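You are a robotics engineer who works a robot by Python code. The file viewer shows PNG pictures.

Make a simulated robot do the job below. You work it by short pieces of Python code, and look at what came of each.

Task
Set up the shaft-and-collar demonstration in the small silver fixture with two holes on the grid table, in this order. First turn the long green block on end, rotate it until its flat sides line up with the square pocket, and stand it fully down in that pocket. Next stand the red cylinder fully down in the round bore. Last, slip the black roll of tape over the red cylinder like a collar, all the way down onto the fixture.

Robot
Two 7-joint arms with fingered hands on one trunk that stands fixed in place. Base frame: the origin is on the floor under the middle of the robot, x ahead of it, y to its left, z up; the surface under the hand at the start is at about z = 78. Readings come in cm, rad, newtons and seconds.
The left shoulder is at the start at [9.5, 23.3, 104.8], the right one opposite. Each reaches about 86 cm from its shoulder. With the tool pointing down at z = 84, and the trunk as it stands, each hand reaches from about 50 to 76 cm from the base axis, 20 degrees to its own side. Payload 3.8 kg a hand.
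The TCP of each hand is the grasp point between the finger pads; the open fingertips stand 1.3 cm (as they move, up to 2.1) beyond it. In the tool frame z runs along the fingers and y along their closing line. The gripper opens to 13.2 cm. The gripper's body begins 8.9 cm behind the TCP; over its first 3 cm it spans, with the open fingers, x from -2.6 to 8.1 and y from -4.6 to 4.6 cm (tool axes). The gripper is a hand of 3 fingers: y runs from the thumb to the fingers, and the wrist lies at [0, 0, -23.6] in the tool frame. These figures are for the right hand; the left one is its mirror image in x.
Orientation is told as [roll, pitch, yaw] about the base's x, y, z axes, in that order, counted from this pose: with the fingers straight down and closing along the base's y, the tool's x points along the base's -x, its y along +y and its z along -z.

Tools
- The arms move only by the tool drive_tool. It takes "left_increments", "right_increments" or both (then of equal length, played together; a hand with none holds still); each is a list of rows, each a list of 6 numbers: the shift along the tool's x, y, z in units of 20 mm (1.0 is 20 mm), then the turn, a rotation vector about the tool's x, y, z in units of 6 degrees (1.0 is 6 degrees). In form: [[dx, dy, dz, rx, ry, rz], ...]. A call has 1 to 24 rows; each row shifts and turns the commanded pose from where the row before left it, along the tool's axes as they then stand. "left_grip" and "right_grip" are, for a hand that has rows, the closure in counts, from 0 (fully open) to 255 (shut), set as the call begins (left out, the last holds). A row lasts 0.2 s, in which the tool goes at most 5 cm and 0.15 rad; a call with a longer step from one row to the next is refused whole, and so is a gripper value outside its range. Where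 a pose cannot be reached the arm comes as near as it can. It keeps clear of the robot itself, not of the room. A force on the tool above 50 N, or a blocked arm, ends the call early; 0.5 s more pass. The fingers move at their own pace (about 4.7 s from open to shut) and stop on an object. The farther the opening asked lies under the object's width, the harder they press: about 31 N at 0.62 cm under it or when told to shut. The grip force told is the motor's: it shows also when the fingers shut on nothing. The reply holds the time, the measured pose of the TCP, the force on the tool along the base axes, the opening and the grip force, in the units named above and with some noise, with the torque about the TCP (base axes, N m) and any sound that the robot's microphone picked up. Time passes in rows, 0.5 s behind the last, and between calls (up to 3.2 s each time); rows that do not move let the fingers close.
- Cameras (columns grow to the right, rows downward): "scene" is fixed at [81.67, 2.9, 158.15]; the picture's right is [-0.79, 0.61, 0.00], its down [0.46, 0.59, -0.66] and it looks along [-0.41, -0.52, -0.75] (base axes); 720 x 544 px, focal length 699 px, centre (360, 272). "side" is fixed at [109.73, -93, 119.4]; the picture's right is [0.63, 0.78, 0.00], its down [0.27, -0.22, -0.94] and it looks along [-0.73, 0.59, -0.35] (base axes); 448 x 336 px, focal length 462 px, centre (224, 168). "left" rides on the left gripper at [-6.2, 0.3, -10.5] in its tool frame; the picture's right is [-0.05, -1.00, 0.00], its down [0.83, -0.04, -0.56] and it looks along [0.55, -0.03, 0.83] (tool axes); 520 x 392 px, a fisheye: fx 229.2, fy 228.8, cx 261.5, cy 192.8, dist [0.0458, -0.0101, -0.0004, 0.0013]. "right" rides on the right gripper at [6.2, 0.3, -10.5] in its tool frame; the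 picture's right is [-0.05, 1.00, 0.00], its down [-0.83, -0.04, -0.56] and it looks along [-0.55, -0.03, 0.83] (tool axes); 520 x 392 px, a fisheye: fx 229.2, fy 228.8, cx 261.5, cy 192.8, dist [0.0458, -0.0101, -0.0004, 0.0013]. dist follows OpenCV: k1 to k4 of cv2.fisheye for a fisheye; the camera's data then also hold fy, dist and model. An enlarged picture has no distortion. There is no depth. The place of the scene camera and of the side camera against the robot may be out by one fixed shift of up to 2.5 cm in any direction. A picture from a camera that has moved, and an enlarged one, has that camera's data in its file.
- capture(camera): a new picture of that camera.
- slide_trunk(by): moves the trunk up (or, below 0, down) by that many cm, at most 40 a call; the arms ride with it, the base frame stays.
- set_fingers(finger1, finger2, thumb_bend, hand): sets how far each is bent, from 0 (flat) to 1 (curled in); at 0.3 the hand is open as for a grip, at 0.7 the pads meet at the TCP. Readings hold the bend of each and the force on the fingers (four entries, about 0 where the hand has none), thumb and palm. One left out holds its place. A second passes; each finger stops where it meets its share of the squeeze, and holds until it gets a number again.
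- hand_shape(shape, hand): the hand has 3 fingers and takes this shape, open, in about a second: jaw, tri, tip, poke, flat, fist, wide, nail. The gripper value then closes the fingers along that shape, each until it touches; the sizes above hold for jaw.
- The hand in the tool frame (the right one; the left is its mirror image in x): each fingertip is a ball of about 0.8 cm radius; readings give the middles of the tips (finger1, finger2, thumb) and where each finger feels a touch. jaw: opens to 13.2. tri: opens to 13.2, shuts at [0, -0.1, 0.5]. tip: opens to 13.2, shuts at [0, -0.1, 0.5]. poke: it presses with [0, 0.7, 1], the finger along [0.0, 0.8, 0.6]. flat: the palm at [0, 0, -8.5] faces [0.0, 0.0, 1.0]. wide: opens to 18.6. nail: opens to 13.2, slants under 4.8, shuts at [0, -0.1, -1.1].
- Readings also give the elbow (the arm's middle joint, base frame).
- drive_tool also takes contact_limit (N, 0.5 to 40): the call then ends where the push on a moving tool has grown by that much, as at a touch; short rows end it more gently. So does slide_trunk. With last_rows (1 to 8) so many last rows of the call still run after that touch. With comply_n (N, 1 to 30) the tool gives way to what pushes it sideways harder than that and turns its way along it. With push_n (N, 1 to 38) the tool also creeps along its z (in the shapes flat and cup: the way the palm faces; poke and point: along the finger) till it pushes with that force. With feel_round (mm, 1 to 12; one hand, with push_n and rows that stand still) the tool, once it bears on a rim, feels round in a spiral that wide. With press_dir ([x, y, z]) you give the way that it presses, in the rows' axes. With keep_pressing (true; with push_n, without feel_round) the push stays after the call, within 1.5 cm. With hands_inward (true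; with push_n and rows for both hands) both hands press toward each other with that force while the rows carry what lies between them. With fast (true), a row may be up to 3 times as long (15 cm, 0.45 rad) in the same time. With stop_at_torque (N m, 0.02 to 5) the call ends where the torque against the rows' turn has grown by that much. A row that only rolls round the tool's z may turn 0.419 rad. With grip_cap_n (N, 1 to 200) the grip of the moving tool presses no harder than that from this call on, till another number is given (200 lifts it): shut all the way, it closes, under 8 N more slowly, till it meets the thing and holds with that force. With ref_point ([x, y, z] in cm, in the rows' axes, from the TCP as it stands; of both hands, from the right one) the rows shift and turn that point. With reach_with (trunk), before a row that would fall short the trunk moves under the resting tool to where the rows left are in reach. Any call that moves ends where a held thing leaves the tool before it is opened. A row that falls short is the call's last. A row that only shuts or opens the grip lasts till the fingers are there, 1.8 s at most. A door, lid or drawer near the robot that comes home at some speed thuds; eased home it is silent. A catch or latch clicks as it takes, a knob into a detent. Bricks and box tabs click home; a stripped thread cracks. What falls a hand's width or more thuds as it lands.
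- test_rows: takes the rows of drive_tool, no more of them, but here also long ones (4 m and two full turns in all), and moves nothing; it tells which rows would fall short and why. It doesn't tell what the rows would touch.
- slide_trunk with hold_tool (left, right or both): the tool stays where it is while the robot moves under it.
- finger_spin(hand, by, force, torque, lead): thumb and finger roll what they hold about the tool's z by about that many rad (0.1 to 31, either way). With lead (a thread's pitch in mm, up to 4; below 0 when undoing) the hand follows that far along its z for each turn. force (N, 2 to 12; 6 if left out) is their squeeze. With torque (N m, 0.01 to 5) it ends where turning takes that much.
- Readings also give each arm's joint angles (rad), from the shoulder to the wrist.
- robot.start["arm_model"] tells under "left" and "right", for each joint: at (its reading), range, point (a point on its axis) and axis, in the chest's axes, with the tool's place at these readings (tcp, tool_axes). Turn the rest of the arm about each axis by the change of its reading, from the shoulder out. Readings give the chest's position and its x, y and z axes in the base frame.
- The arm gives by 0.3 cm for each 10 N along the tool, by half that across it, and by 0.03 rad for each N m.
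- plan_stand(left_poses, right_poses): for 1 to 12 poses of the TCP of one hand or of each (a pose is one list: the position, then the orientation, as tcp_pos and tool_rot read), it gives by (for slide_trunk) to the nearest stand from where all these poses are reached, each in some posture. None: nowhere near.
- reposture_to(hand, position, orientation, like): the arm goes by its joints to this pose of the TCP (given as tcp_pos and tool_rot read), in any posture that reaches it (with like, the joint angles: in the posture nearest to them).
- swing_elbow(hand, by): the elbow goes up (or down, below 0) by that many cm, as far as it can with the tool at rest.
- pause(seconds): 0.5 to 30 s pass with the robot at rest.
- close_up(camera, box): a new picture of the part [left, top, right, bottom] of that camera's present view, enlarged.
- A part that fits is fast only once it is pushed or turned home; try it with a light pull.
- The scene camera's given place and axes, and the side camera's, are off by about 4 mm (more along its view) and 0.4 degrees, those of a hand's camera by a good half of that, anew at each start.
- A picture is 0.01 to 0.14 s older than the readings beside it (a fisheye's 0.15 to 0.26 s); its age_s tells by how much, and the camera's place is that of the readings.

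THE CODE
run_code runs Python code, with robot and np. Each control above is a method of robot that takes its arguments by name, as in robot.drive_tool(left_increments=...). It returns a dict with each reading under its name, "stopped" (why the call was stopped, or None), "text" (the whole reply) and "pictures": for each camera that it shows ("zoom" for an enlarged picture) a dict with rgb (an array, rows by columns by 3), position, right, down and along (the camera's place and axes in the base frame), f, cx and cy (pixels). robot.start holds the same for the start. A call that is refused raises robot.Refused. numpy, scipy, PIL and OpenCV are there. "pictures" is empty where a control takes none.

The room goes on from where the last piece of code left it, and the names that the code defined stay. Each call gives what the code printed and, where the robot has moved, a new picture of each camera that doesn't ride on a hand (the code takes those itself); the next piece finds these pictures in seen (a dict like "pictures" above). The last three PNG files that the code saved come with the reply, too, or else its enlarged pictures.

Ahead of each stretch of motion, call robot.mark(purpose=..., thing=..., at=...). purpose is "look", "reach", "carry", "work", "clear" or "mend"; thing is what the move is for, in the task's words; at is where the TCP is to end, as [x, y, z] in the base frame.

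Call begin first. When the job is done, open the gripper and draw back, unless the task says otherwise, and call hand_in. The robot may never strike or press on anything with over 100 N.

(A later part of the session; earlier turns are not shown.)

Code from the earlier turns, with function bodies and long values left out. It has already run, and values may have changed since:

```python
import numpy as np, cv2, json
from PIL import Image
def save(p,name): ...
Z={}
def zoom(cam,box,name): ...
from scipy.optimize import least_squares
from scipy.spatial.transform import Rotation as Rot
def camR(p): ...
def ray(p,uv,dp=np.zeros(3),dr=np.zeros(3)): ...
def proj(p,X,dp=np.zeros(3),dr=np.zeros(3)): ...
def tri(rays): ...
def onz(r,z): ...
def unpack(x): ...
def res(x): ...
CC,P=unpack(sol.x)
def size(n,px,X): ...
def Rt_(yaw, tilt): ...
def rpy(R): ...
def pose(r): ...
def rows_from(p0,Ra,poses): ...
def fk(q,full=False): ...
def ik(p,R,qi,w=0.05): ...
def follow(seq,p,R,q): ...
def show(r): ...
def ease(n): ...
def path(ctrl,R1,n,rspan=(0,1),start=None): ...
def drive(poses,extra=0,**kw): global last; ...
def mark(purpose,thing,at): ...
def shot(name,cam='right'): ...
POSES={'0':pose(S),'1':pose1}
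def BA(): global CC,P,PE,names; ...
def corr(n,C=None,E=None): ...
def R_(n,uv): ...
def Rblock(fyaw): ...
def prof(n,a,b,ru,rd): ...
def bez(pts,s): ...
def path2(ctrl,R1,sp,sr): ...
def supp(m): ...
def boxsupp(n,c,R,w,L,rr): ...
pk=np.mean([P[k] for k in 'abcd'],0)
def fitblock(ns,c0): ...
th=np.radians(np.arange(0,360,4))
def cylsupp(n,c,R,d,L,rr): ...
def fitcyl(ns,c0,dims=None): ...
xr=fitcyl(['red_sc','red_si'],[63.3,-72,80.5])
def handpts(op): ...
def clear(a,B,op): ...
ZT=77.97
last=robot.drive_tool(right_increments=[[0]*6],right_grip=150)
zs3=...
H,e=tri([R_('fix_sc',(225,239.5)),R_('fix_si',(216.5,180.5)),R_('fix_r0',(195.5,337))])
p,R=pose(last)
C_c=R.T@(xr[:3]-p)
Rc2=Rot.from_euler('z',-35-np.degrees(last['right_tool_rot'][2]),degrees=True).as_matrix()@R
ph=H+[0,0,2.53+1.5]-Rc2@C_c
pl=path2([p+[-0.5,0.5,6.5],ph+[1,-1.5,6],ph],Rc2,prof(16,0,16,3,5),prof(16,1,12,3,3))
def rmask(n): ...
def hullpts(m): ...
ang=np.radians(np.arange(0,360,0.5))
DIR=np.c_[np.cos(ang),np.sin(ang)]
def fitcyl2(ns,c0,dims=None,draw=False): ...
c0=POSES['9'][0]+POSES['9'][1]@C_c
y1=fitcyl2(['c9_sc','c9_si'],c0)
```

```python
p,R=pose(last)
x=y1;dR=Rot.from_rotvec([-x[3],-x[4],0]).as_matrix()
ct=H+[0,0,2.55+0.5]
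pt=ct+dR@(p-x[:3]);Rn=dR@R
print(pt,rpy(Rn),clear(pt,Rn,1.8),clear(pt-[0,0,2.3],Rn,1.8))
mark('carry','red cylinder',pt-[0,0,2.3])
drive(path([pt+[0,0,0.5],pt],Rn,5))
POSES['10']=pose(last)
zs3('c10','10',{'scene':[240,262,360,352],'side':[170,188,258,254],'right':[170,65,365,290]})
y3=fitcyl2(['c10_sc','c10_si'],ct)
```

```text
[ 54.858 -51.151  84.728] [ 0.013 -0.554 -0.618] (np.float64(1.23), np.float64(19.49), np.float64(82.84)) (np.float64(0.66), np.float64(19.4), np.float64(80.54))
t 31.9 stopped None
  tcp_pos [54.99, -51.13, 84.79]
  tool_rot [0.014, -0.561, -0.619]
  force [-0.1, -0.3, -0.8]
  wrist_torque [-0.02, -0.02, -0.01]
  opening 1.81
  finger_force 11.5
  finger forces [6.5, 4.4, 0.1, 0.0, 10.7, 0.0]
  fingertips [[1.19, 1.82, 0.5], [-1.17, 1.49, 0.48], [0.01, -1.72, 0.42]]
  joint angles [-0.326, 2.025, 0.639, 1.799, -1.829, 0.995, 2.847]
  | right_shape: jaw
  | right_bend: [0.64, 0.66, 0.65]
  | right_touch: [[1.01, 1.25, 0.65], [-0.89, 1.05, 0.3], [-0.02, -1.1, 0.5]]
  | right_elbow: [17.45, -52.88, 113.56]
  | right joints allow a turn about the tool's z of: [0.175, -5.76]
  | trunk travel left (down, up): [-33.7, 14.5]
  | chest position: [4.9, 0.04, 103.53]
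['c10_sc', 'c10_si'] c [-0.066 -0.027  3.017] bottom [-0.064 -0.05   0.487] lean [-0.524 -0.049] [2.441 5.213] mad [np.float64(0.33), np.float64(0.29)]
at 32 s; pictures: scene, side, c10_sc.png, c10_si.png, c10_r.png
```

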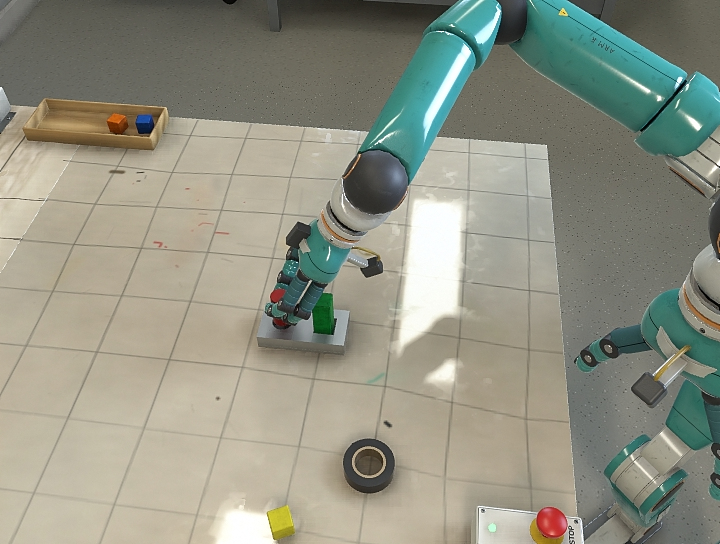

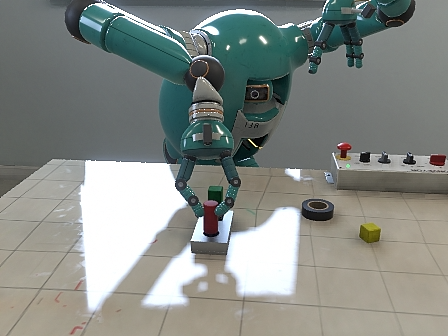

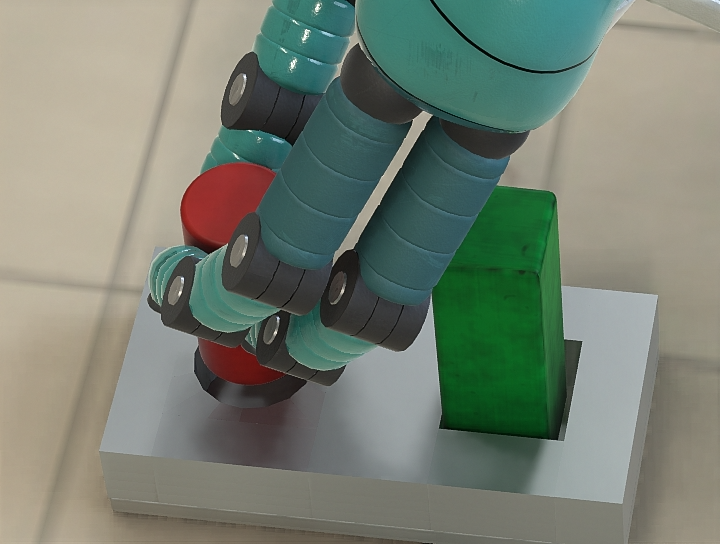

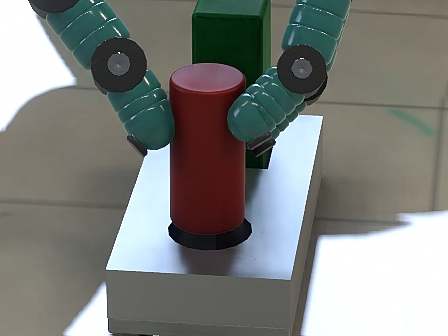

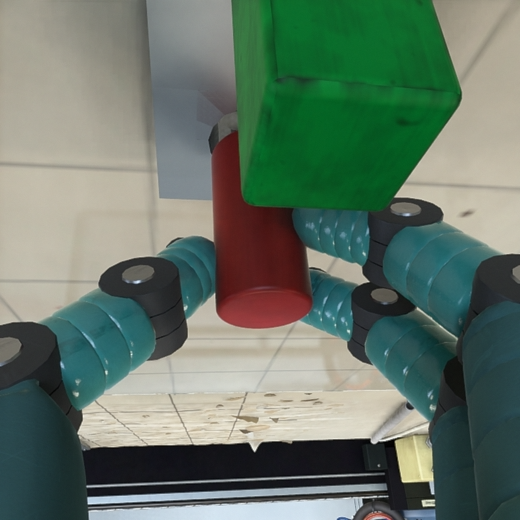

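```python
p,R=pose(last)
d=np.array([0.05,0.05,0])
zs=[0.1,0.3,0.52,0.78,1.1,1.45,1.75,1.95,2.1,2.22,2.33,2.43,2.53,2.63,2.73]
drive([(p+d*min(1,(i+1)/1.3)-[0,0,z],R) for i,z in enumerate(zs)],contact_limit=4)
POSES['11']=pose(last)
zs3('c11','11',{'scene':[240,262,360,352],'side':[170,188,258,254],'right':[170,65,365,290]})
print('went down',p[2]-pose(last)[0][2])
```

```text
t 34.9 stopped stopped in row 12 (right hand): the force on the tool changed by as much as was asked; the commanded pose now lies on the row's line, as far along as the tool got
  tcp_pos [54.92, -50.93, 82.49]
  tool_rot [0.014, -0.561, -0.619]
  force [0.3, -0.2, 1.0]
  wrist_torque [0.04, 0.01, -0.02]
  opening 1.82
  finger_force 12.1
  finger forces [7.0, 4.7, 0.1, 0.0, 11.0, 0.1]
  fingertips [[1.19, 1.82, 0.5], [-1.17, 1.49, 0.48], [0.01, -1.72, 0.42]]
  joint angles [-0.372, 2.058, 0.604, 1.801, -1.861, 0.922, 2.909]
  | right_shape: jaw
  | right_bend: [0.64, 0.66, 0.65]
  | right_touch: [[1.02, 1.21, 0.61], [-0.87, 1.07, 0.34], [0.0, -1.08, 0.38]]
  | right_elbow: [18.26, -52.56, 113.57]
  | right joints allow a turn about the tool's z of: [0.0, -5.934]
  | trunk travel left (down, up): [-33.7, 14.5]
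  | chest position: [4.89, 0.05, 103.53]
  | stopped in row 12 (right hand): the force on the tool changed by as much as was asked; the commanded pose now lies on the row's line, as far along as the tool got
went down 2.3000000000000114
at 35 s; pictures: scene, side, c11_sc.png, c11_si.png, c11_r.png
```

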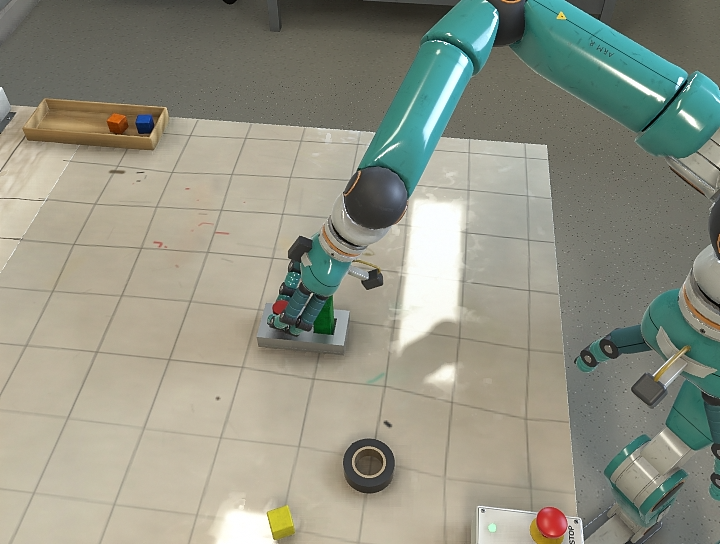

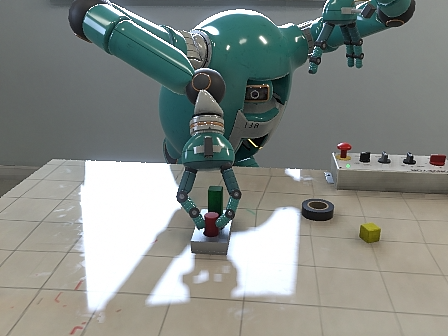

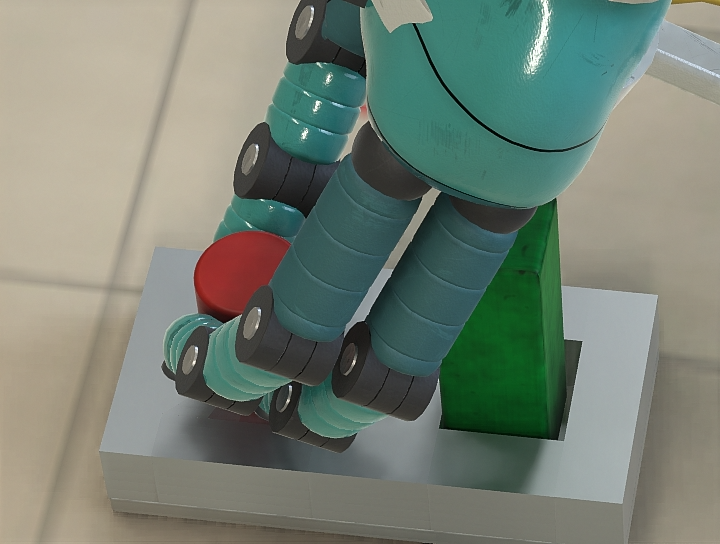

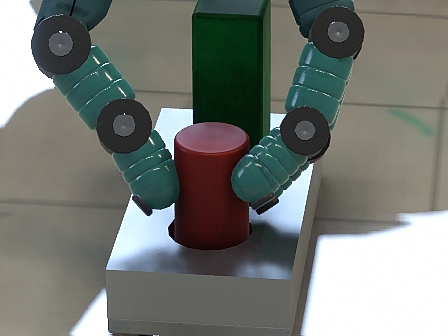

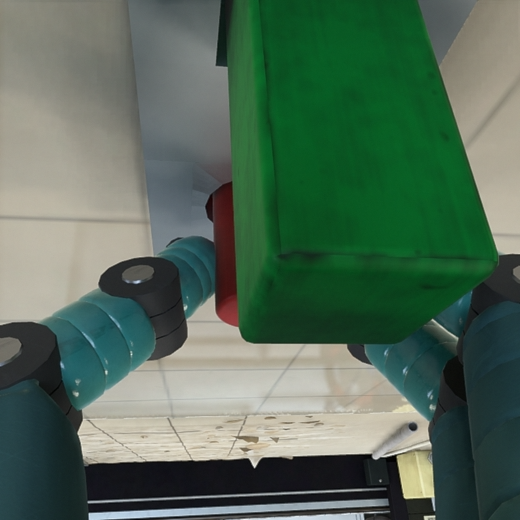

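```python
p,R=pose(last)
xr[:3]=H+[0,0,0.75]
T=P['T'].copy()
Rtp=Rt_(-18,0)
ptp=np.array([T[0],T[1],ZT+1.1+0.5])-Rtp@np.array([0,0.05,0])
pret=ptp+[0,0,3.5]
pl=path2([p+[0,0,9],p+[1,0,13],pret+[0,-3,10],pret],Rtp,prof(20,0,20,3,6),prof(20,4,19,4,4))
rows=rows_from(p,R,pl)
for i,((a,B),rw) in enumerate(zip(pl,rows)): print(a,clear(a,B,min(9.2,4.6+0.56*i)),round(np.linalg.norm(rw[:3])*2,2))
Rt2=Rt_(-45,0)
print(robot.test_rows(right_increments=rows_from(p,R,pl+[(ptp,Rtp),(ptp+[2,-5,9],Rtp),(H+[0,0,6],Rt2),(H+[0,0,1.4],Rt2)]))['text'])
```

```text
[ 54.921 -50.93   82.874] (np.float64(1.32), np.float64(0.95), np.float64(81.0)) 0.38
[ 54.931 -50.924  83.982] (np.float64(1.94), np.float64(1.22), np.float64(82.11)) 1.11
[ 54.978 -50.861  85.688] (np.float64(2.41), np.float64(1.95), np.float64(83.82)) 1.71
[ 55.083 -50.627  87.492] (np.float64(3.12), np.float64(3.28), np.float64(85.63)) 1.82
[ 55.241 -50.141  89.025] (np.float64(3.85), np.float64(4.54), np.float64(87.16)) 1.62
[ 55.449 -49.344  90.276] (np.float64(4.94), np.float64(5.58), np.float64(88.42)) 1.5
[ 55.705 -48.203  91.237] (np.float64(5.5), np.float64(6.41), np.float64(89.38)) 1.51
[ 56.001 -46.705  91.9  ] (np.float64(5.53), np.float64(7.04), np.float64(90.06)) 1.66
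[ 56.329 -44.866  92.256] (np.float64(5.43), np.float64(7.44), np.float64(90.43)) 1.9
[ 56.68  -42.723  92.297] (np.float64(5.12), np.float64(7.81), np.float64(90.49)) 2.17
[ 57.042 -40.339  92.014] (np.float64(5.19), np.float64(8.44), np.float64(90.25)) 2.43
[ 57.4   -37.799  91.399] (np.float64(5.86), np.float64(9.45), np.float64(89.68)) 2.64
[ 57.738 -35.215  90.445] (np.float64(6.93), np.float64(10.79), np.float64(88.78)) 2.78
[ 58.038 -32.721  89.142] (np.float64(8.15), np.float64(12.35), np.float64(87.54)) 2.83
[ 58.264 -30.651  87.636] (np.float64(9.39), np.float64(13.52), np.float64(86.11)) 2.57
[ 58.401 -29.21   86.177] (np.float64(10.45), np.float64(14.38), np.float64(84.72)) 2.05
[ 58.471 -28.306  84.9  ] (np.float64(11.23), np.float64(14.97), np.float64(83.5)) 1.57
[ 58.498 -27.802  83.909] (np.float64(11.7), np.float64(15.32), np.float64(82.55)) 1.11
[ 58.505 -27.564  83.284] (np.float64(11.92), np.float64(15.5), np.float64(81.93)) 0.67
[ 58.505 -27.497  83.07 ] (np.float64(11.98), np.float64(15.56), np.float64(81.72)) 0.22
right hand would fall short: row 17, 18, 19, 20, 21, 22 (row 17: joint 2 at its end (1 is at the shoulder); short by 0.6 cm and 0.017 rad; another posture of the arm reaches the last pose; with reach_with the robot looks for a place from which the rows are in reach)
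right fingertips at the last pose, as now bent (base frame): [[55.6, -49.0, 81.2], [57.1, -50.9, 81.2], [54.0, -52.3, 81.3]]
at 35 s; pictures: scene, side
```

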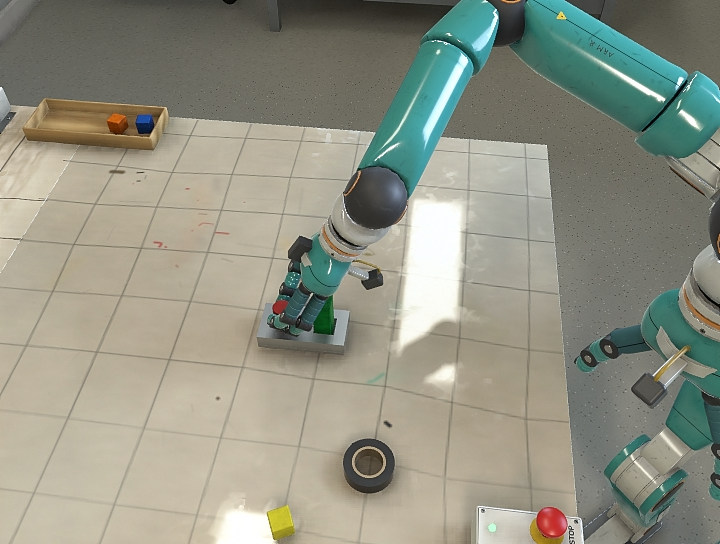

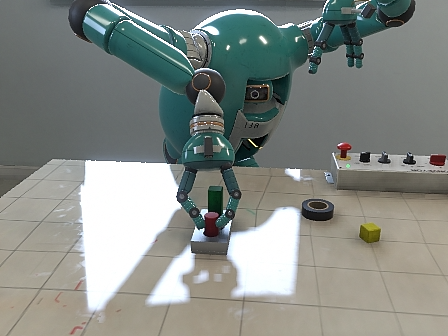

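```python
def Rtape(yw,t,ro): return Rt_(yw,t)@Rot.from_euler('x',ro,degrees=True).as_matrix()
for yw,t,ro in [(-18,10,0),(0,8,0),(0,12,0),(15,8,0),(15,12,0),(30,8,0),(30,12,0),(0,8,-2),(10,10,-2),(-10,10,-3)]:
    Rtp=Rtape(yw,t,ro)
    ptp=np.array([T[0],T[1],ZT+1.15])-Rtp@np.array([0,0.05,0.5]);pret=ptp+[0,0,3.5]
    pl=path2([p+[0,0,9],p+[1,0,13],pret+[0,-3,10],pret],Rtp,prof(20,0,20,3,6),prof(20,4,19,4,4))
    tx=robot.test_rows(right_increments=rows_from(p,R,pl+[(ptp+[0,0,1.5],Rtp),(ptp,Rtp)]))['text'].split('\n')[0][:140]
    q=np.array(last['right_joint angles'])
    for a,B in pl[::3]+[(ptp,Rtp)]: q,e=ik(a,B,q)
    print(yw,t,ro,'wrist',ptp-Rtp[:,2]*23.6,q,round(e,2),tx)
```

```text
-18 10 0 wrist [ 54.525 -26.204 102.854] [-0.904  2.548  1.277  1.525 -1.424  1.146  2.653] 0.0 every row is in reach
0 8 0 wrist [ 55.167 -27.499 102.985] [-0.906  2.541  1.269  1.488 -1.342  1.128  2.266] 0.0 every row is in reach
0 12 0 wrist [ 53.51  -27.499 102.693] [-0.874  2.506  1.226  1.574 -1.409  1.051  2.338] 0.0 every row is in reach
15 8 0 wrist [ 55.294 -28.366 102.985] [-0.901  2.531  1.253  1.478 -1.295  1.104  1.966] 0.0 every row is in reach
15 12 0 wrist [ 53.694 -28.794 102.693] [-0.864  2.49   1.201  1.559 -1.336  1.009  2.016] 0.0 every row is in reach
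30 8 0 wrist [ 55.641 -29.17  102.985] [-0.901  2.528  1.244  1.455 -1.242  1.094  1.658] 0.0 every row is in reach
30 12 0 wrist [ 54.206 -29.998 102.693] [-0.863  2.484  1.185  1.526 -1.249  0.991  1.677] 0.0 every row is in reach
0 8 -2 wrist [ 55.169 -28.34  102.969] [-0.897  2.529  1.249  1.485 -1.3    1.098  2.231] 0.0 every row is in reach
10 10 -2 wrist [ 54.557 -29.053 102.838] [-0.879  2.505  1.217  1.514 -1.286  1.043  2.051] 0.0 every row is in reach
-10 10 -3 wrist [ 54.178 -28.015 102.819] [-0.879  2.512  1.228  1.538 -1.353  1.061  2.458] 0.0 every row is in reach
at 35 s; pictures: scene, side
```

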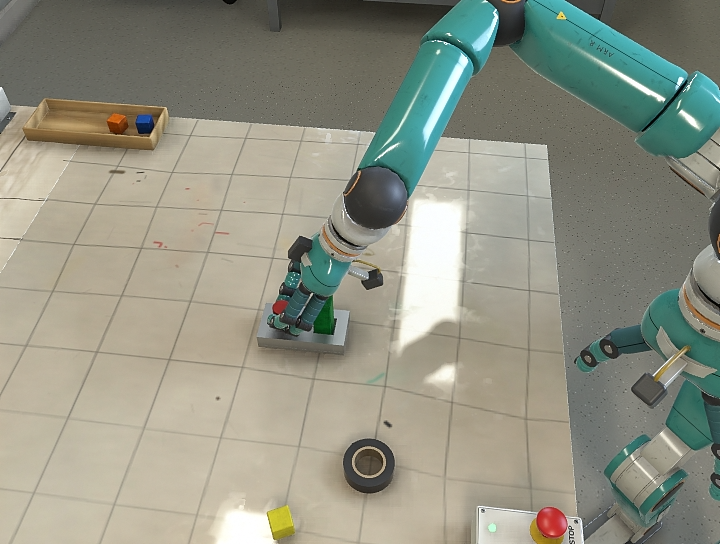

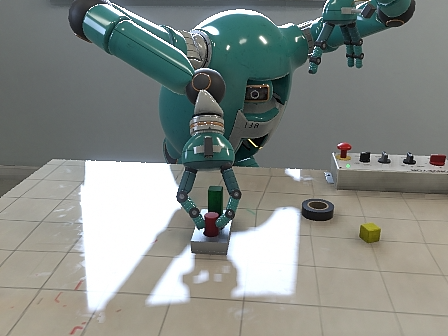

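```python
Rtp=Rtape(16,9,0)
ptp=np.array([T[0],T[1],ZT+1.25])-Rtp@np.array([0,0.05,0.5]);pret=ptp+[0,0,3.5]
pl=path2([p+[0,0,9],p+[1,0,13],pret+[0,-3,10],pret],Rtp,prof(20,0,20,3,6),prof(20,4,19,4,4))
print(min(clear(a,B,min(9.2,4.6+0.56*i))[0] for i,(a,B) in enumerate(pl)))
mark('clear','red cylinder',p)
last=robot.drive_tool(right_increments=[[0]*6],right_grip=168);print(last['right_opening'],last['right_finger forces'],last['stopped'])
if last['right_opening']>4.0:
    mark('reach','black roll of tape',pret)
    drive(pl,right_grip=80)
    POSES['12']=pose(last);read12=last
    zs3('t12','12',{'scene':[240,262,360,352],'side':[270,165,365,236],'right':[190,95,330,230]})
```

```text
1.32
4.45 [0.1, 0.0, 0.1, 0.0, 0.0, 0.0] None
t 40.4 stopped None
  tcp_pos [58.63, -27.58, 83.38]
  tool_rot [0.005, -0.156, 0.279]
  force [0.1, -0.2, 0.1]
  wrist_torque [0.0, -0.02, -0.01]
  opening 8.82
  finger_force 0.0
  finger forces [0.0, 0.0, 0.0, 0.0, 0.0, 0.0]
  fingertips [[1.19, 5.31, 0.7], [-1.16, 5.27, 0.54], [-0.02, -5.4, 0.38]]
  joint angles [-0.642, 2.55, 0.977, 1.491, -1.103, 1.047, 1.88]
  | right_shape: jaw
  | right_bend: [0.43, 0.43, 0.44]
  | right_elbow: [29.62, -41.83, 116.37]
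  | right joints allow a turn about the tool's z of: [1.047, -4.887]
  | trunk travel left (down, up): [-33.7, 14.5]
  | chest position: [4.81, -0.03, 103.66]
at 40 s; pictures: scene, side, t12_sc.png, t12_si.png, t12_r.png
```

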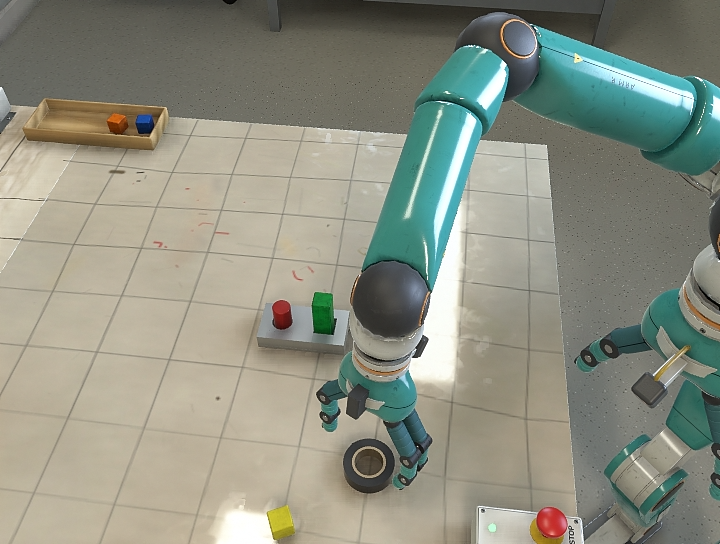

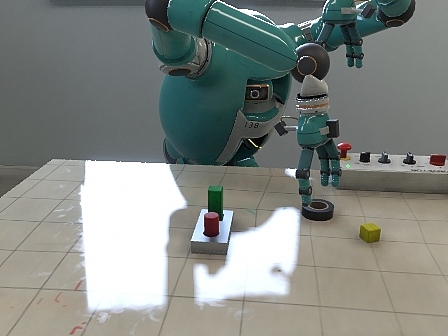

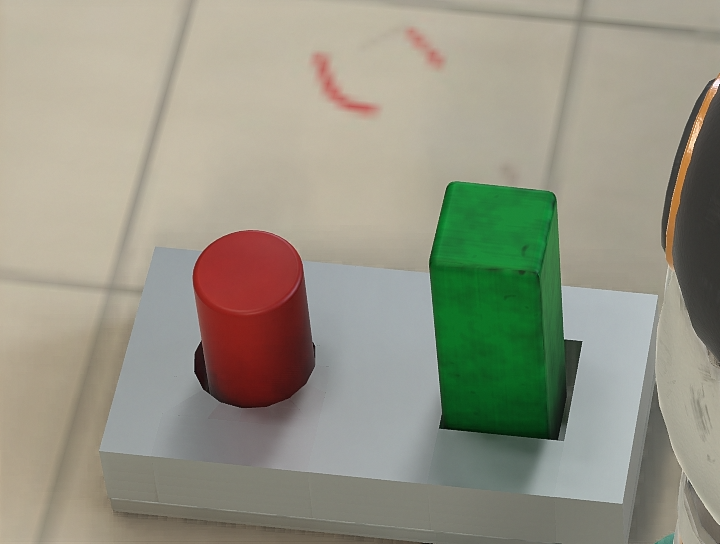

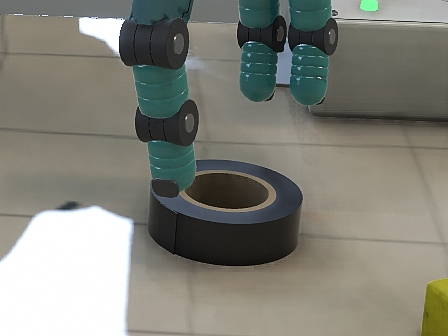

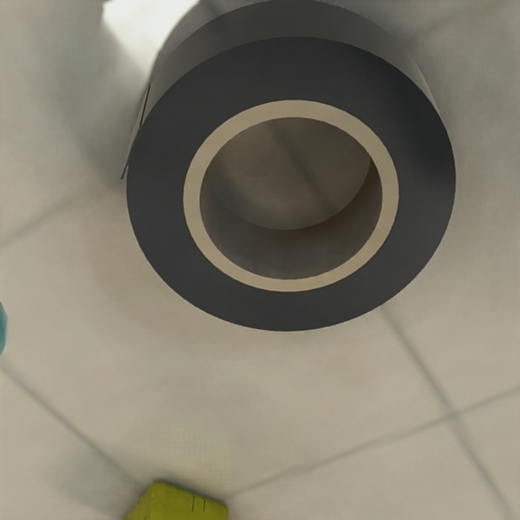

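```python
def circ(pts):
    s=least_squares(lambda x:np.linalg.norm(pts[:,:2]-x[:2],axis=1)-x[2],np.r_[pts[:,:2].mean(0),2]);return s.x
print(T,circ(np.array([onz(R_('t12_r',u),T[2]) for u in [(127,188),(456,178),(293,37),(290,331)]])),circ(np.array([onz(R_('t12_r',u),T[2]) for u in [(200,199),(383,196),(292,117),(291,279)]])))
p,R=pose(last);tips=p+np.array(last['right_fingertips'])@R.T
zs3('t12b','12',{'scene':[305,400,445,505]})
print(tips,proj(Z['t12_si'],tips,*corr('t12_si')),proj(Z['t12b_sc'],tips,*corr('t12b_sc')))
print(robot.test_rows(right_increments=rows_from(p,R,path([ptp],Rtp,7)))['text'])
```

```text
[ 58.521 -27.449  79.785] [ 58.425 -27.324   3.083] [ 58.418 -27.323   1.724]
[[ 56.137 -22.767  82.53 ]
 [ 58.356 -22.174  83.053]
 [ 60.196 -32.746  82.981]] [[259.326  85.554]
 [310.48   86.542]
 [175.804 167.751]] [[543.922 357.208]
 [485.729 424.812]
 [131.791 132.06 ]]
every row is in reach
right fingertips at the last pose, as now bent (base frame): [[55.8, -22.6, 78.9], [58.1, -22.0, 79.4], [59.9, -32.6, 79.3]]
at 40 s; pictures: scene, side, t12b_sc.png
```

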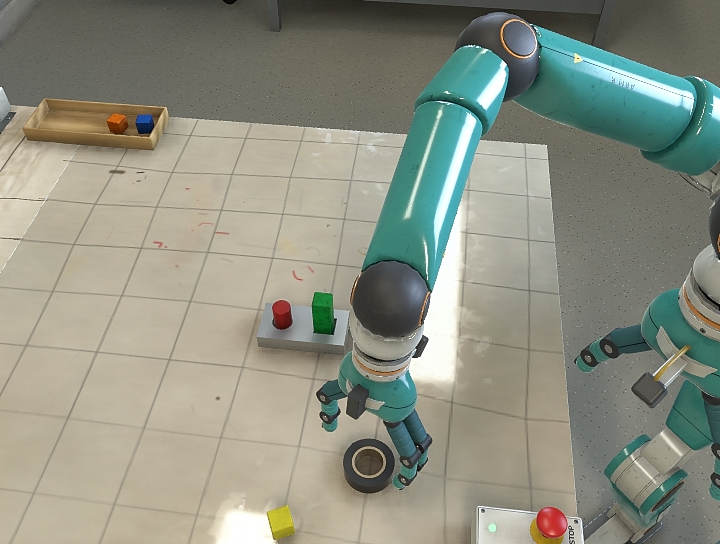

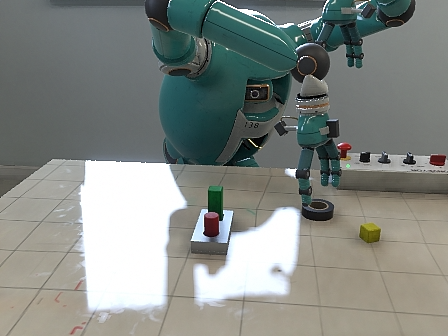

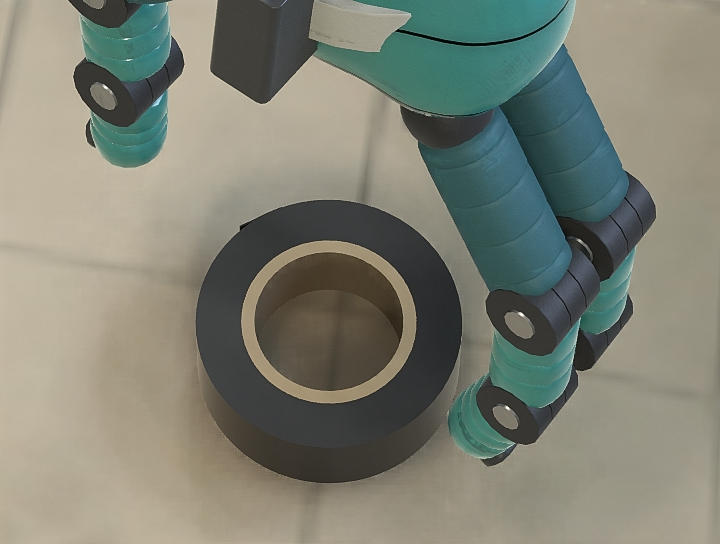

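```python
ptp=np.array([58.5,-27.42,ZT+1.27])-Rtp@np.array([0,0.05,0.5])
mark('reach','black roll of tape',ptp)
r=drive(path([ptp],Rtp,7),right_grip=105,contact_limit=3)
tips=pose(last)[0]+np.array(last['right_fingertips'])@pose(last)[1].T;print(tips)
if r['stopped'] is None and tips[:,2].mean()<79.42:
    last=robot.drive_tool(right_increments=[[0]*6]*6,right_grip=255,grip_cap_n=12);show(last)
POSES['13']=pose(last);read13=last
zs3('t13','13',{'scene':[305,410,445,515],'side':[270,175,365,246],'right':[170,100,365,250]})
```

```text
t 42.4 stopped None
  tcp_pos [58.28, -27.33, 79.63]
  tool_rot [0.005, -0.158, 0.279]
  force [0.5, 1.0, 1.6]
  wrist_torque [0.05, 0.05, -0.03]
  opening 7.7
  finger_force 0.0
  finger forces [0.9, 0.0, 0.0, 0.1, 0.0, 0.0]
  fingertips [[1.25, 4.69, 0.47], [-1.19, 4.64, 0.48], [0.02, -4.8, 0.37]]
  joint angles [-0.731, 2.56, 1.004, 1.504, -1.161, 0.979, 1.916]
  | right_shape: jaw
  | right_bend: [0.47, 0.47, 0.47]
  | right_touch: [[1.63, 4.82, 1.41], -, -]
  | right_elbow: [30.62, -41.74, 114.44]
  | right joints allow a turn about the tool's z of: [1.047, -4.887]
  | trunk travel left (down, up): [-33.7, 14.5]
  | chest position: [4.91, -0.05, 103.56]
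[[ 55.869 -23.14   78.992]
 [ 58.2   -22.524  79.366]
 [ 59.642 -31.931  79.238]]
t 44.9 stopped None
  tcp_pos [58.27, -27.33, 79.62]
  tool_rot [0.005, -0.158, 0.279]
  force [0.5, -0.4, 0.1]
  wrist_torque [0.02, -0.01, 0.0]
  opening 5.44
  finger_force 11.9
  finger forces [5.7, 5.8, 0.1, 0.0, 11.1, 0.0]
  fingertips [[1.23, 3.55, 0.39], [-1.17, 3.62, 0.52], [0.02, -3.59, 0.42]]
  joint angles [-0.731, 2.56, 1.002, 1.504, -1.161, 0.979, 1.916]
  | right_mean force: [-0.1, 0.19, 0.25]
  | right_shape: jaw
  | right_bend: [0.54, 0.53, 0.54]
  | right_touch: [[0.95, 3.08, 0.69], [-0.88, 3.14, 0.52], [0.01, -2.9, 0.36]]
  | right_elbow: [30.62, -41.74, 114.44]
  | right joints allow a turn about the tool's z of: [1.047, -4.887]
  | trunk travel left (down, up): [-33.7, 14.5]
  | chest position: [4.92, -0.05, 103.56]
at 45 s; pictures: scene, side, t13_sc.png, t13_si.png, t13_r.png
```

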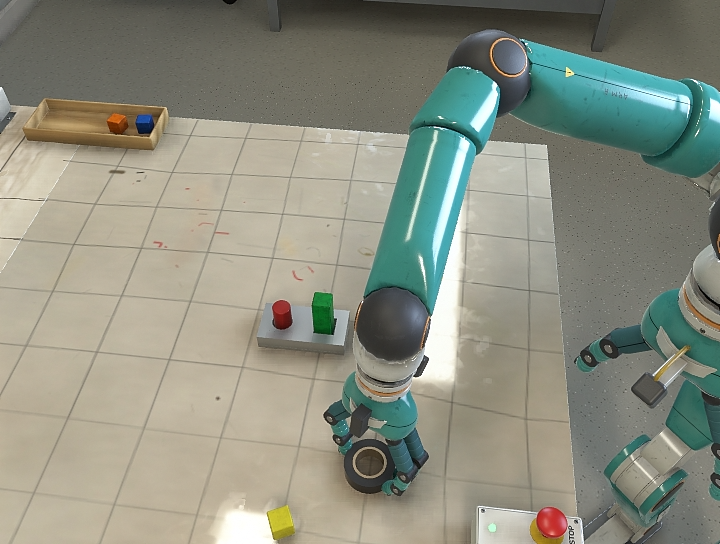

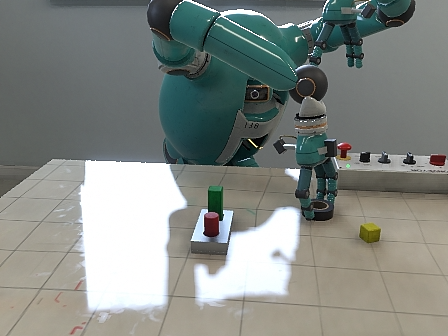

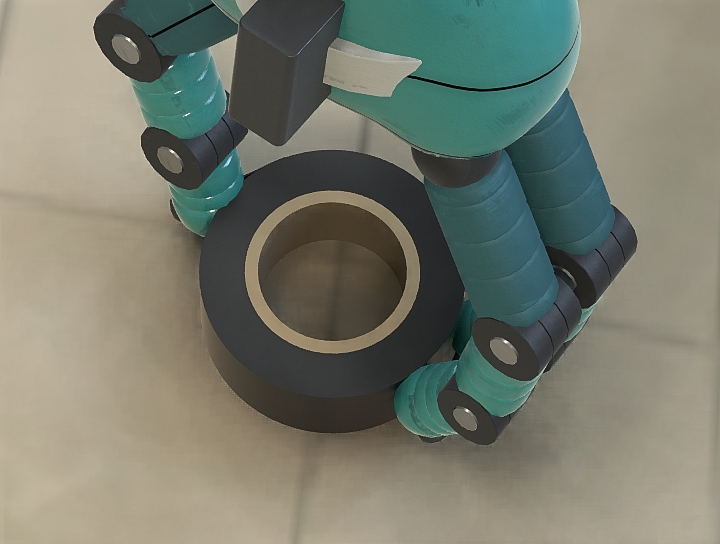

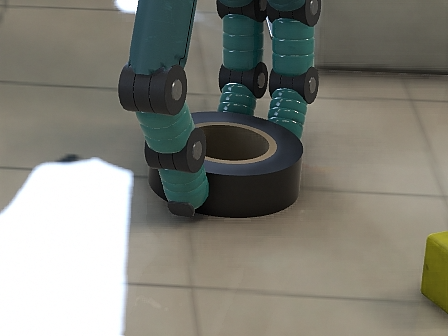

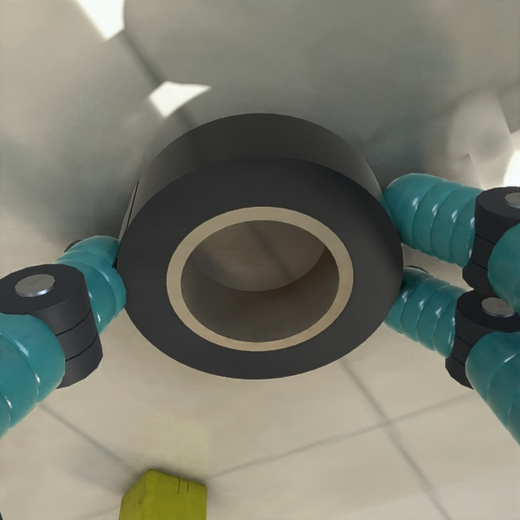

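```python
zs3('f13','13',{'scene':[240,262,360,352],'side':[170,188,258,254]})
CT,e=tri([R_('t12_sc',(248,271)),R_('f13_si',(211.5,138))]);print('cyl top',CT,CT-H,e)
Tn=circ(np.array([onz(R_('t13_sc',u),T[2]) for u in [(258,271),(407,271),(332.5,202),(332.5,341)]]));print(Tn)
p,R=pose(last)
T_c=R.T@(np.array([Tn[0],Tn[1],T[2]])-p)  # top centre of the roll, tool frame
Rt2=Rot.from_euler('z',-43-np.degrees(last['right_tool_rot'][2]),degrees=True).as_matrix()@R
ph=CT+[0,0,1.83+1.0]-Rt2@T_c
pl=path2([p+[0,0,7.5],[63,-39,90.5],ph+[4,-1.5,3.5],ph],Rt2,prof(19,0,19,3,6),prof(19,2,16,3,4))
rows=rows_from(p,R,pl)
for (a,B),rw in zip(pl,rows): print(a,clear(a,B,5.6),round(np.linalg.norm(a[:2]-pk[:2])-3.1-1.9,2),round(np.linalg.norm(rw[:3])*2,2))
dn=[(ph-[0,0,z],Rt2) for z in(1.5,3,4.3)]
print([clear(a,B,5.6) for a,B in dn])
print(robot.test_rows(right_increments=rows_from(p,R,pl+dn))['text'])
```

```text
cyl top [ 55.054 -50.981  83.685] [-0.067  0.141  3.348] [0.003, 0.003]
[ 58.471 -27.385   1.739]
[ 58.274 -27.339  79.962] (np.float64(13.6), np.float64(16.65), np.float64(78.45)) 15.89 0.34
[ 58.325 -27.474  80.947] (np.float64(13.73), np.float64(16.56), np.float64(79.43)) 15.79 1.0
[ 58.517 -28.034  82.459] (np.float64(13.36), np.float64(16.19), np.float64(80.94)) 15.34 1.62
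[ 58.857 -29.2    84.06 ] (np.float64(12.55), np.float64(15.39), np.float64(82.55)) 14.4 2.01
[ 59.242 -30.822  85.43 ] (np.float64(11.53), np.float64(14.25), np.float64(83.92)) 13.11 2.16
[ 59.6   -32.812  86.57 ] (np.float64(10.38), np.float64(12.73), np.float64(85.06)) 11.55 2.32
[ 59.874 -35.077  87.485] (np.float64(9.02), np.float64(11.02), np.float64(85.97)) 9.84 2.46
[ 60.018 -37.52   88.177] (np.float64(7.5), np.float64(9.33), np.float64(86.66)) 8.09 2.54
[ 60.    -40.042  88.652] (np.float64(6.25), np.float64(7.78), np.float64(87.14)) 6.41 2.57
[ 59.796 -42.538  88.913] (np.float64(5.46), np.float64(6.09), np.float64(87.4)) 4.93 2.52
[ 59.397 -44.903  88.966] (np.float64(4.91), np.float64(4.76), np.float64(87.45)) 3.76 2.4
[ 58.807 -47.026  88.818] (np.float64(4.89), np.float64(3.95), np.float64(87.3)) 2.95 2.21
[ 58.039 -48.794  88.475] (np.float64(5.12), np.float64(3.53), np.float64(86.96)) 2.43 1.96
[ 57.202 -50.003  87.995] (np.float64(5.03), np.float64(3.07), np.float64(86.48)) 2.07 1.55
[ 56.443 -50.632  87.49 ] (np.float64(4.47), np.float64(2.75), np.float64(85.97)) 1.73 1.11
[ 55.82  -50.862  87.028] (np.float64(3.88), np.float64(2.54), np.float64(85.51)) 1.36 0.81
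[ 55.364 -50.872  86.663] (np.float64(3.42), np.float64(2.4), np.float64(85.15)) 1.02 0.58
[ 55.089 -50.812  86.43 ] (np.float64(3.14), np.float64(2.32), np.float64(84.92)) 0.78 0.37
[ 54.997 -50.78   86.351] (np.float64(3.05), np.float64(2.29), np.float64(84.84)) 0.69 0.13
[(np.float64(3.05), np.float64(1.47), np.float64(83.34)), (np.float64(3.05), np.float64(1.34), np.float64(81.84)), (np.float64(2.97), np.float64(1.34), np.float64(80.54))]
every row is in reach
right fingertips at the last pose, as now bent (base frame): [[56.6, -47.5, 81.6], [58.4, -49.1, 82.0], [52.6, -53.5, 81.8]]
at 45 s; pictures: scene, side, f13_sc.png, f13_si.png
```

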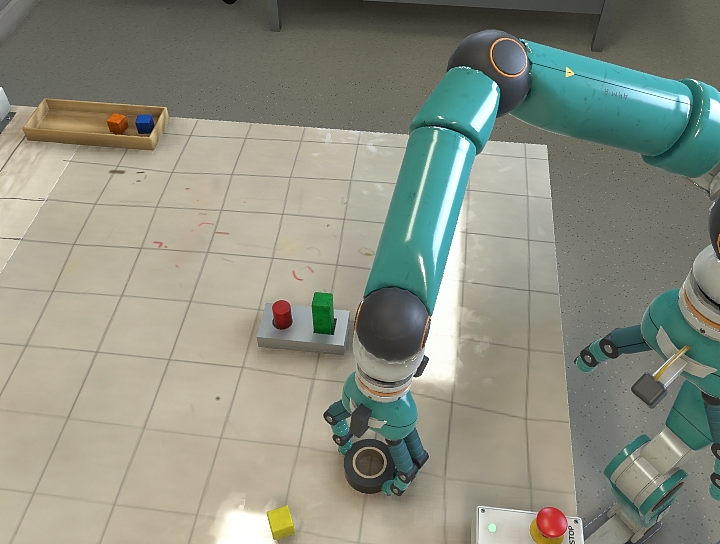

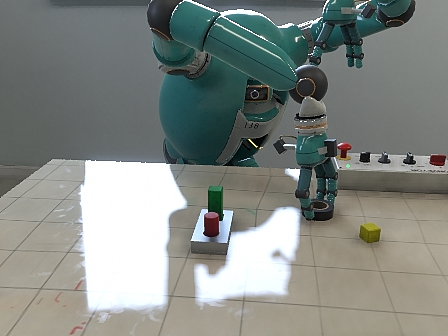

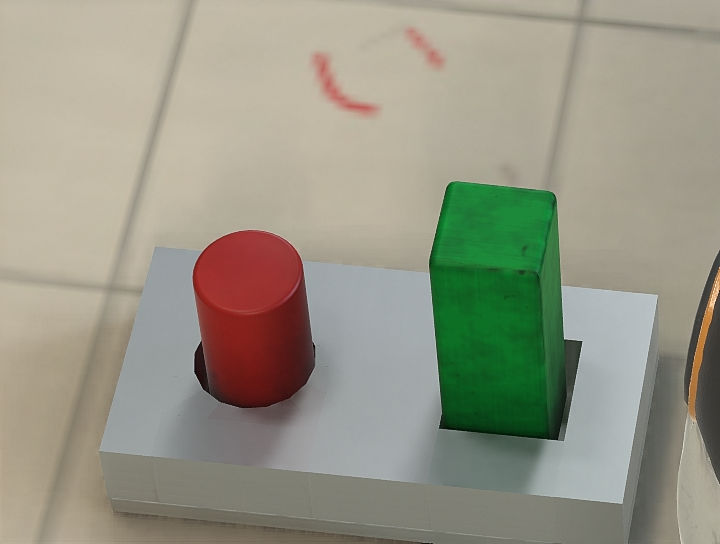

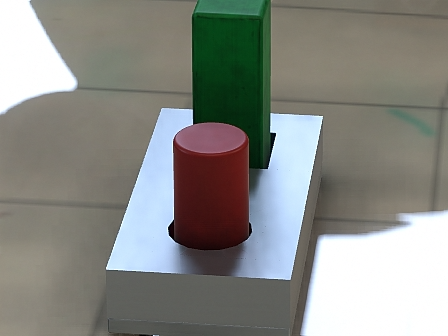

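```python
mark('carry','black roll of tape',ph)
drive(pl)
POSES['14']=pose(last);read14=last
zs3('t14','14',{'scene':[228,258,358,356],'side':[170,188,258,254],'right':[170,100,365,250]})
```

```text
t 49.1 stopped None
  tcp_pos [55.02, -50.8, 86.49]
  tool_rot [0.001, -0.159, -0.749]
  force [0.0, 0.2, -0.2]
  wrist_torque [0.0, 0.0, 0.0]
  opening 5.44
  finger_force 12.8
  finger forces [5.3, 5.6, 0.0, 0.0, 11.0, 0.1]
  fingertips [[1.23, 3.55, 0.39], [-1.23, 3.54, 0.5], [0.02, -3.59, 0.42]]
  joint angles [-0.557, 2.234, 0.846, 1.321, -1.203, 1.239, 2.475]
  | right_shape: jaw
  | right_bend: [0.54, 0.53, 0.54]
  | right_touch: [[0.94, 2.92, 0.46], [-0.79, 3.02, 0.45], [0.05, -2.95, 0.38]]
  | right_elbow: [23.02, -48.97, 115.23]
  | right joints allow a turn about the tool's z of: [0.524, -5.411]
  | trunk travel left (down, up): [-33.7, 14.5]
  | chest position: [4.91, -0.05, 103.6]
at 49 s; pictures: scene, side, t14_sc.png, t14_si.png, t14_r.png
```

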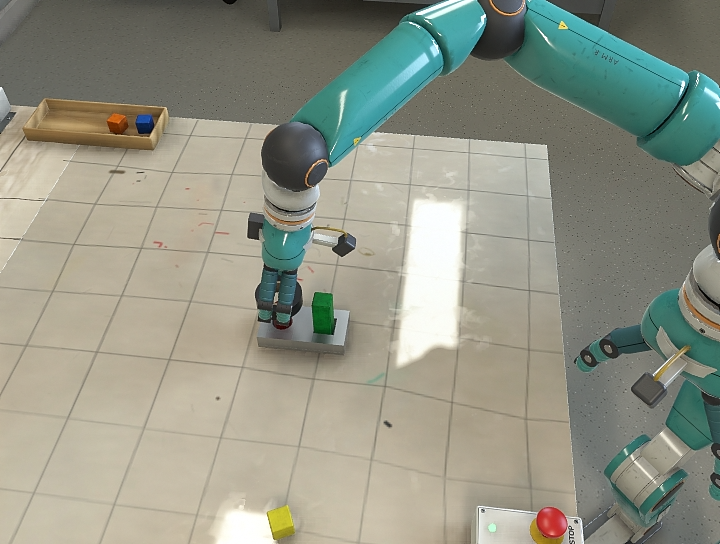

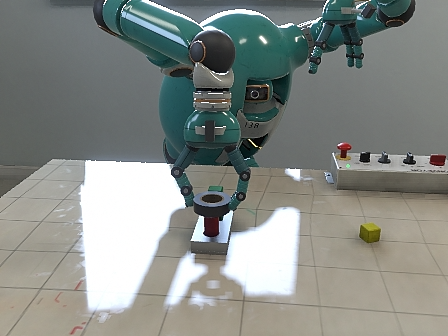

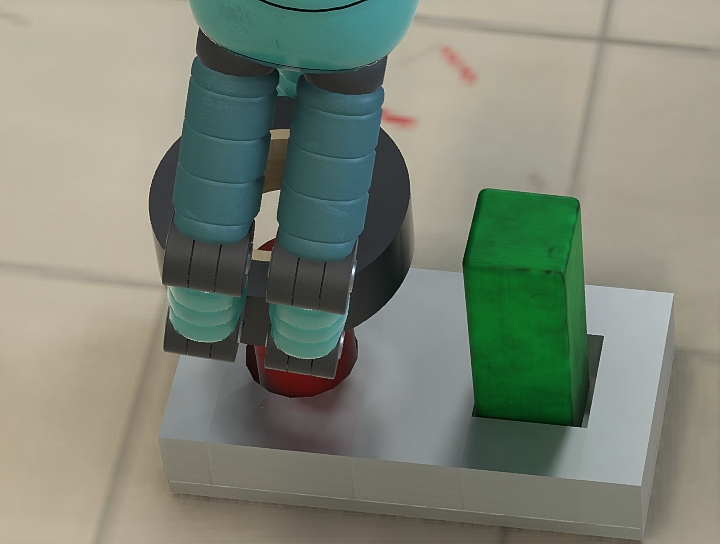

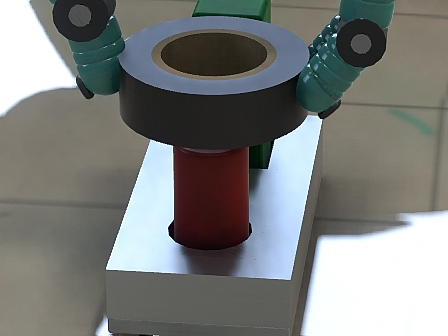

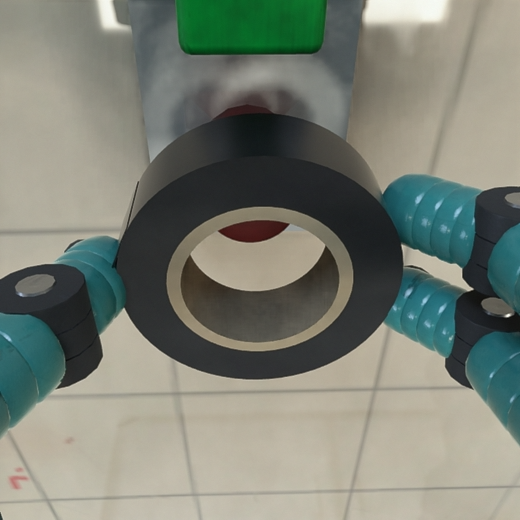

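```python
TT,e=tri([R_('t14_sc',(280,195)),R_('t14_si',(214,54))]);print(TT,TT-CT,e)
p,R=pose(last);print('kin',p+R@T_c-CT)
d=CT-TT;d[2]=0
D=TT[2]-1.82-H[2];print('to go',D)
if np.linalg.norm(d)<0.4 and max(e)<0.1:
    zs=[0.15,0.45,0.8,1.1,1.4,1.8,2.25,2.7,3.15,3.55]+list(D+np.array([-0.6,-0.38,-0.22,-0.1,0,0.1,0.2,0.3,0.4,0.5]))
    mark('carry','black roll of tape',p+d-[0,0,D])
    drive([(p+d*min(1,(i+1)/2)-[0,0,z],R) for i,z in enumerate(zs)],contact_limit=4)
    POSES['15']=pose(last);print('went down',p[2]-pose(last)[0][2])
    zs3('t15','15',{'scene':[228,258,358,356],'side':[170,188,258,254],'right':[170,100,365,250]})
```

```text
[ 55.194 -50.938  86.76 ] [0.14  0.043 3.074] [0.014, 0.014]
kin [ 0.023 -0.019  2.97 ]
to go 4.601928412541497
t 53.2 stopped stopped in row 18 (right hand): the force on the tool changed by as much as was asked; the commanded pose now lies on the row's line, as far along as the tool got
  tcp_pos [54.96, -50.89, 82.08]
  tool_rot [0.003, -0.159, -0.749]
  force [-0.1, -0.8, 0.8]
  wrist_torque [0.04, -0.03, 0.01]
  opening 5.44
  finger_force 11.7
  finger forces [6.0, 6.2, 0.1, 0.0, 12.4, 0.0]
  fingertips [[1.23, 3.55, 0.39], [-1.23, 3.54, 0.5], [0.02, -3.59, 0.42]]
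  joint angles [-0.639, 2.258, 0.803, 1.339, -1.182, 1.11, 2.484]
  | right_shape: jaw
  | right_bend: [0.54, 0.54, 0.53]
  | right_touch: [[0.89, 3.02, 0.54], [-0.91, 3.02, 0.47], [-0.02, -2.89, 0.44]]
  | right_elbow: [23.66, -49.38, 114.61]
  | right joints allow a turn about the tool's z of: [0.524, -5.411]
  | trunk travel left (down, up): [-33.7, 14.4]
  | chest position: [4.9, -0.05, 103.6]
  | stopped in row 18 (right hand): the force on the tool changed by as much as was asked; the commanded pose now lies on the row's line, as far along as the tool got
went down 4.409999999999997
at 53 s; pictures: scene, side, t15_sc.png, t15_si.png, t15_r.png
```

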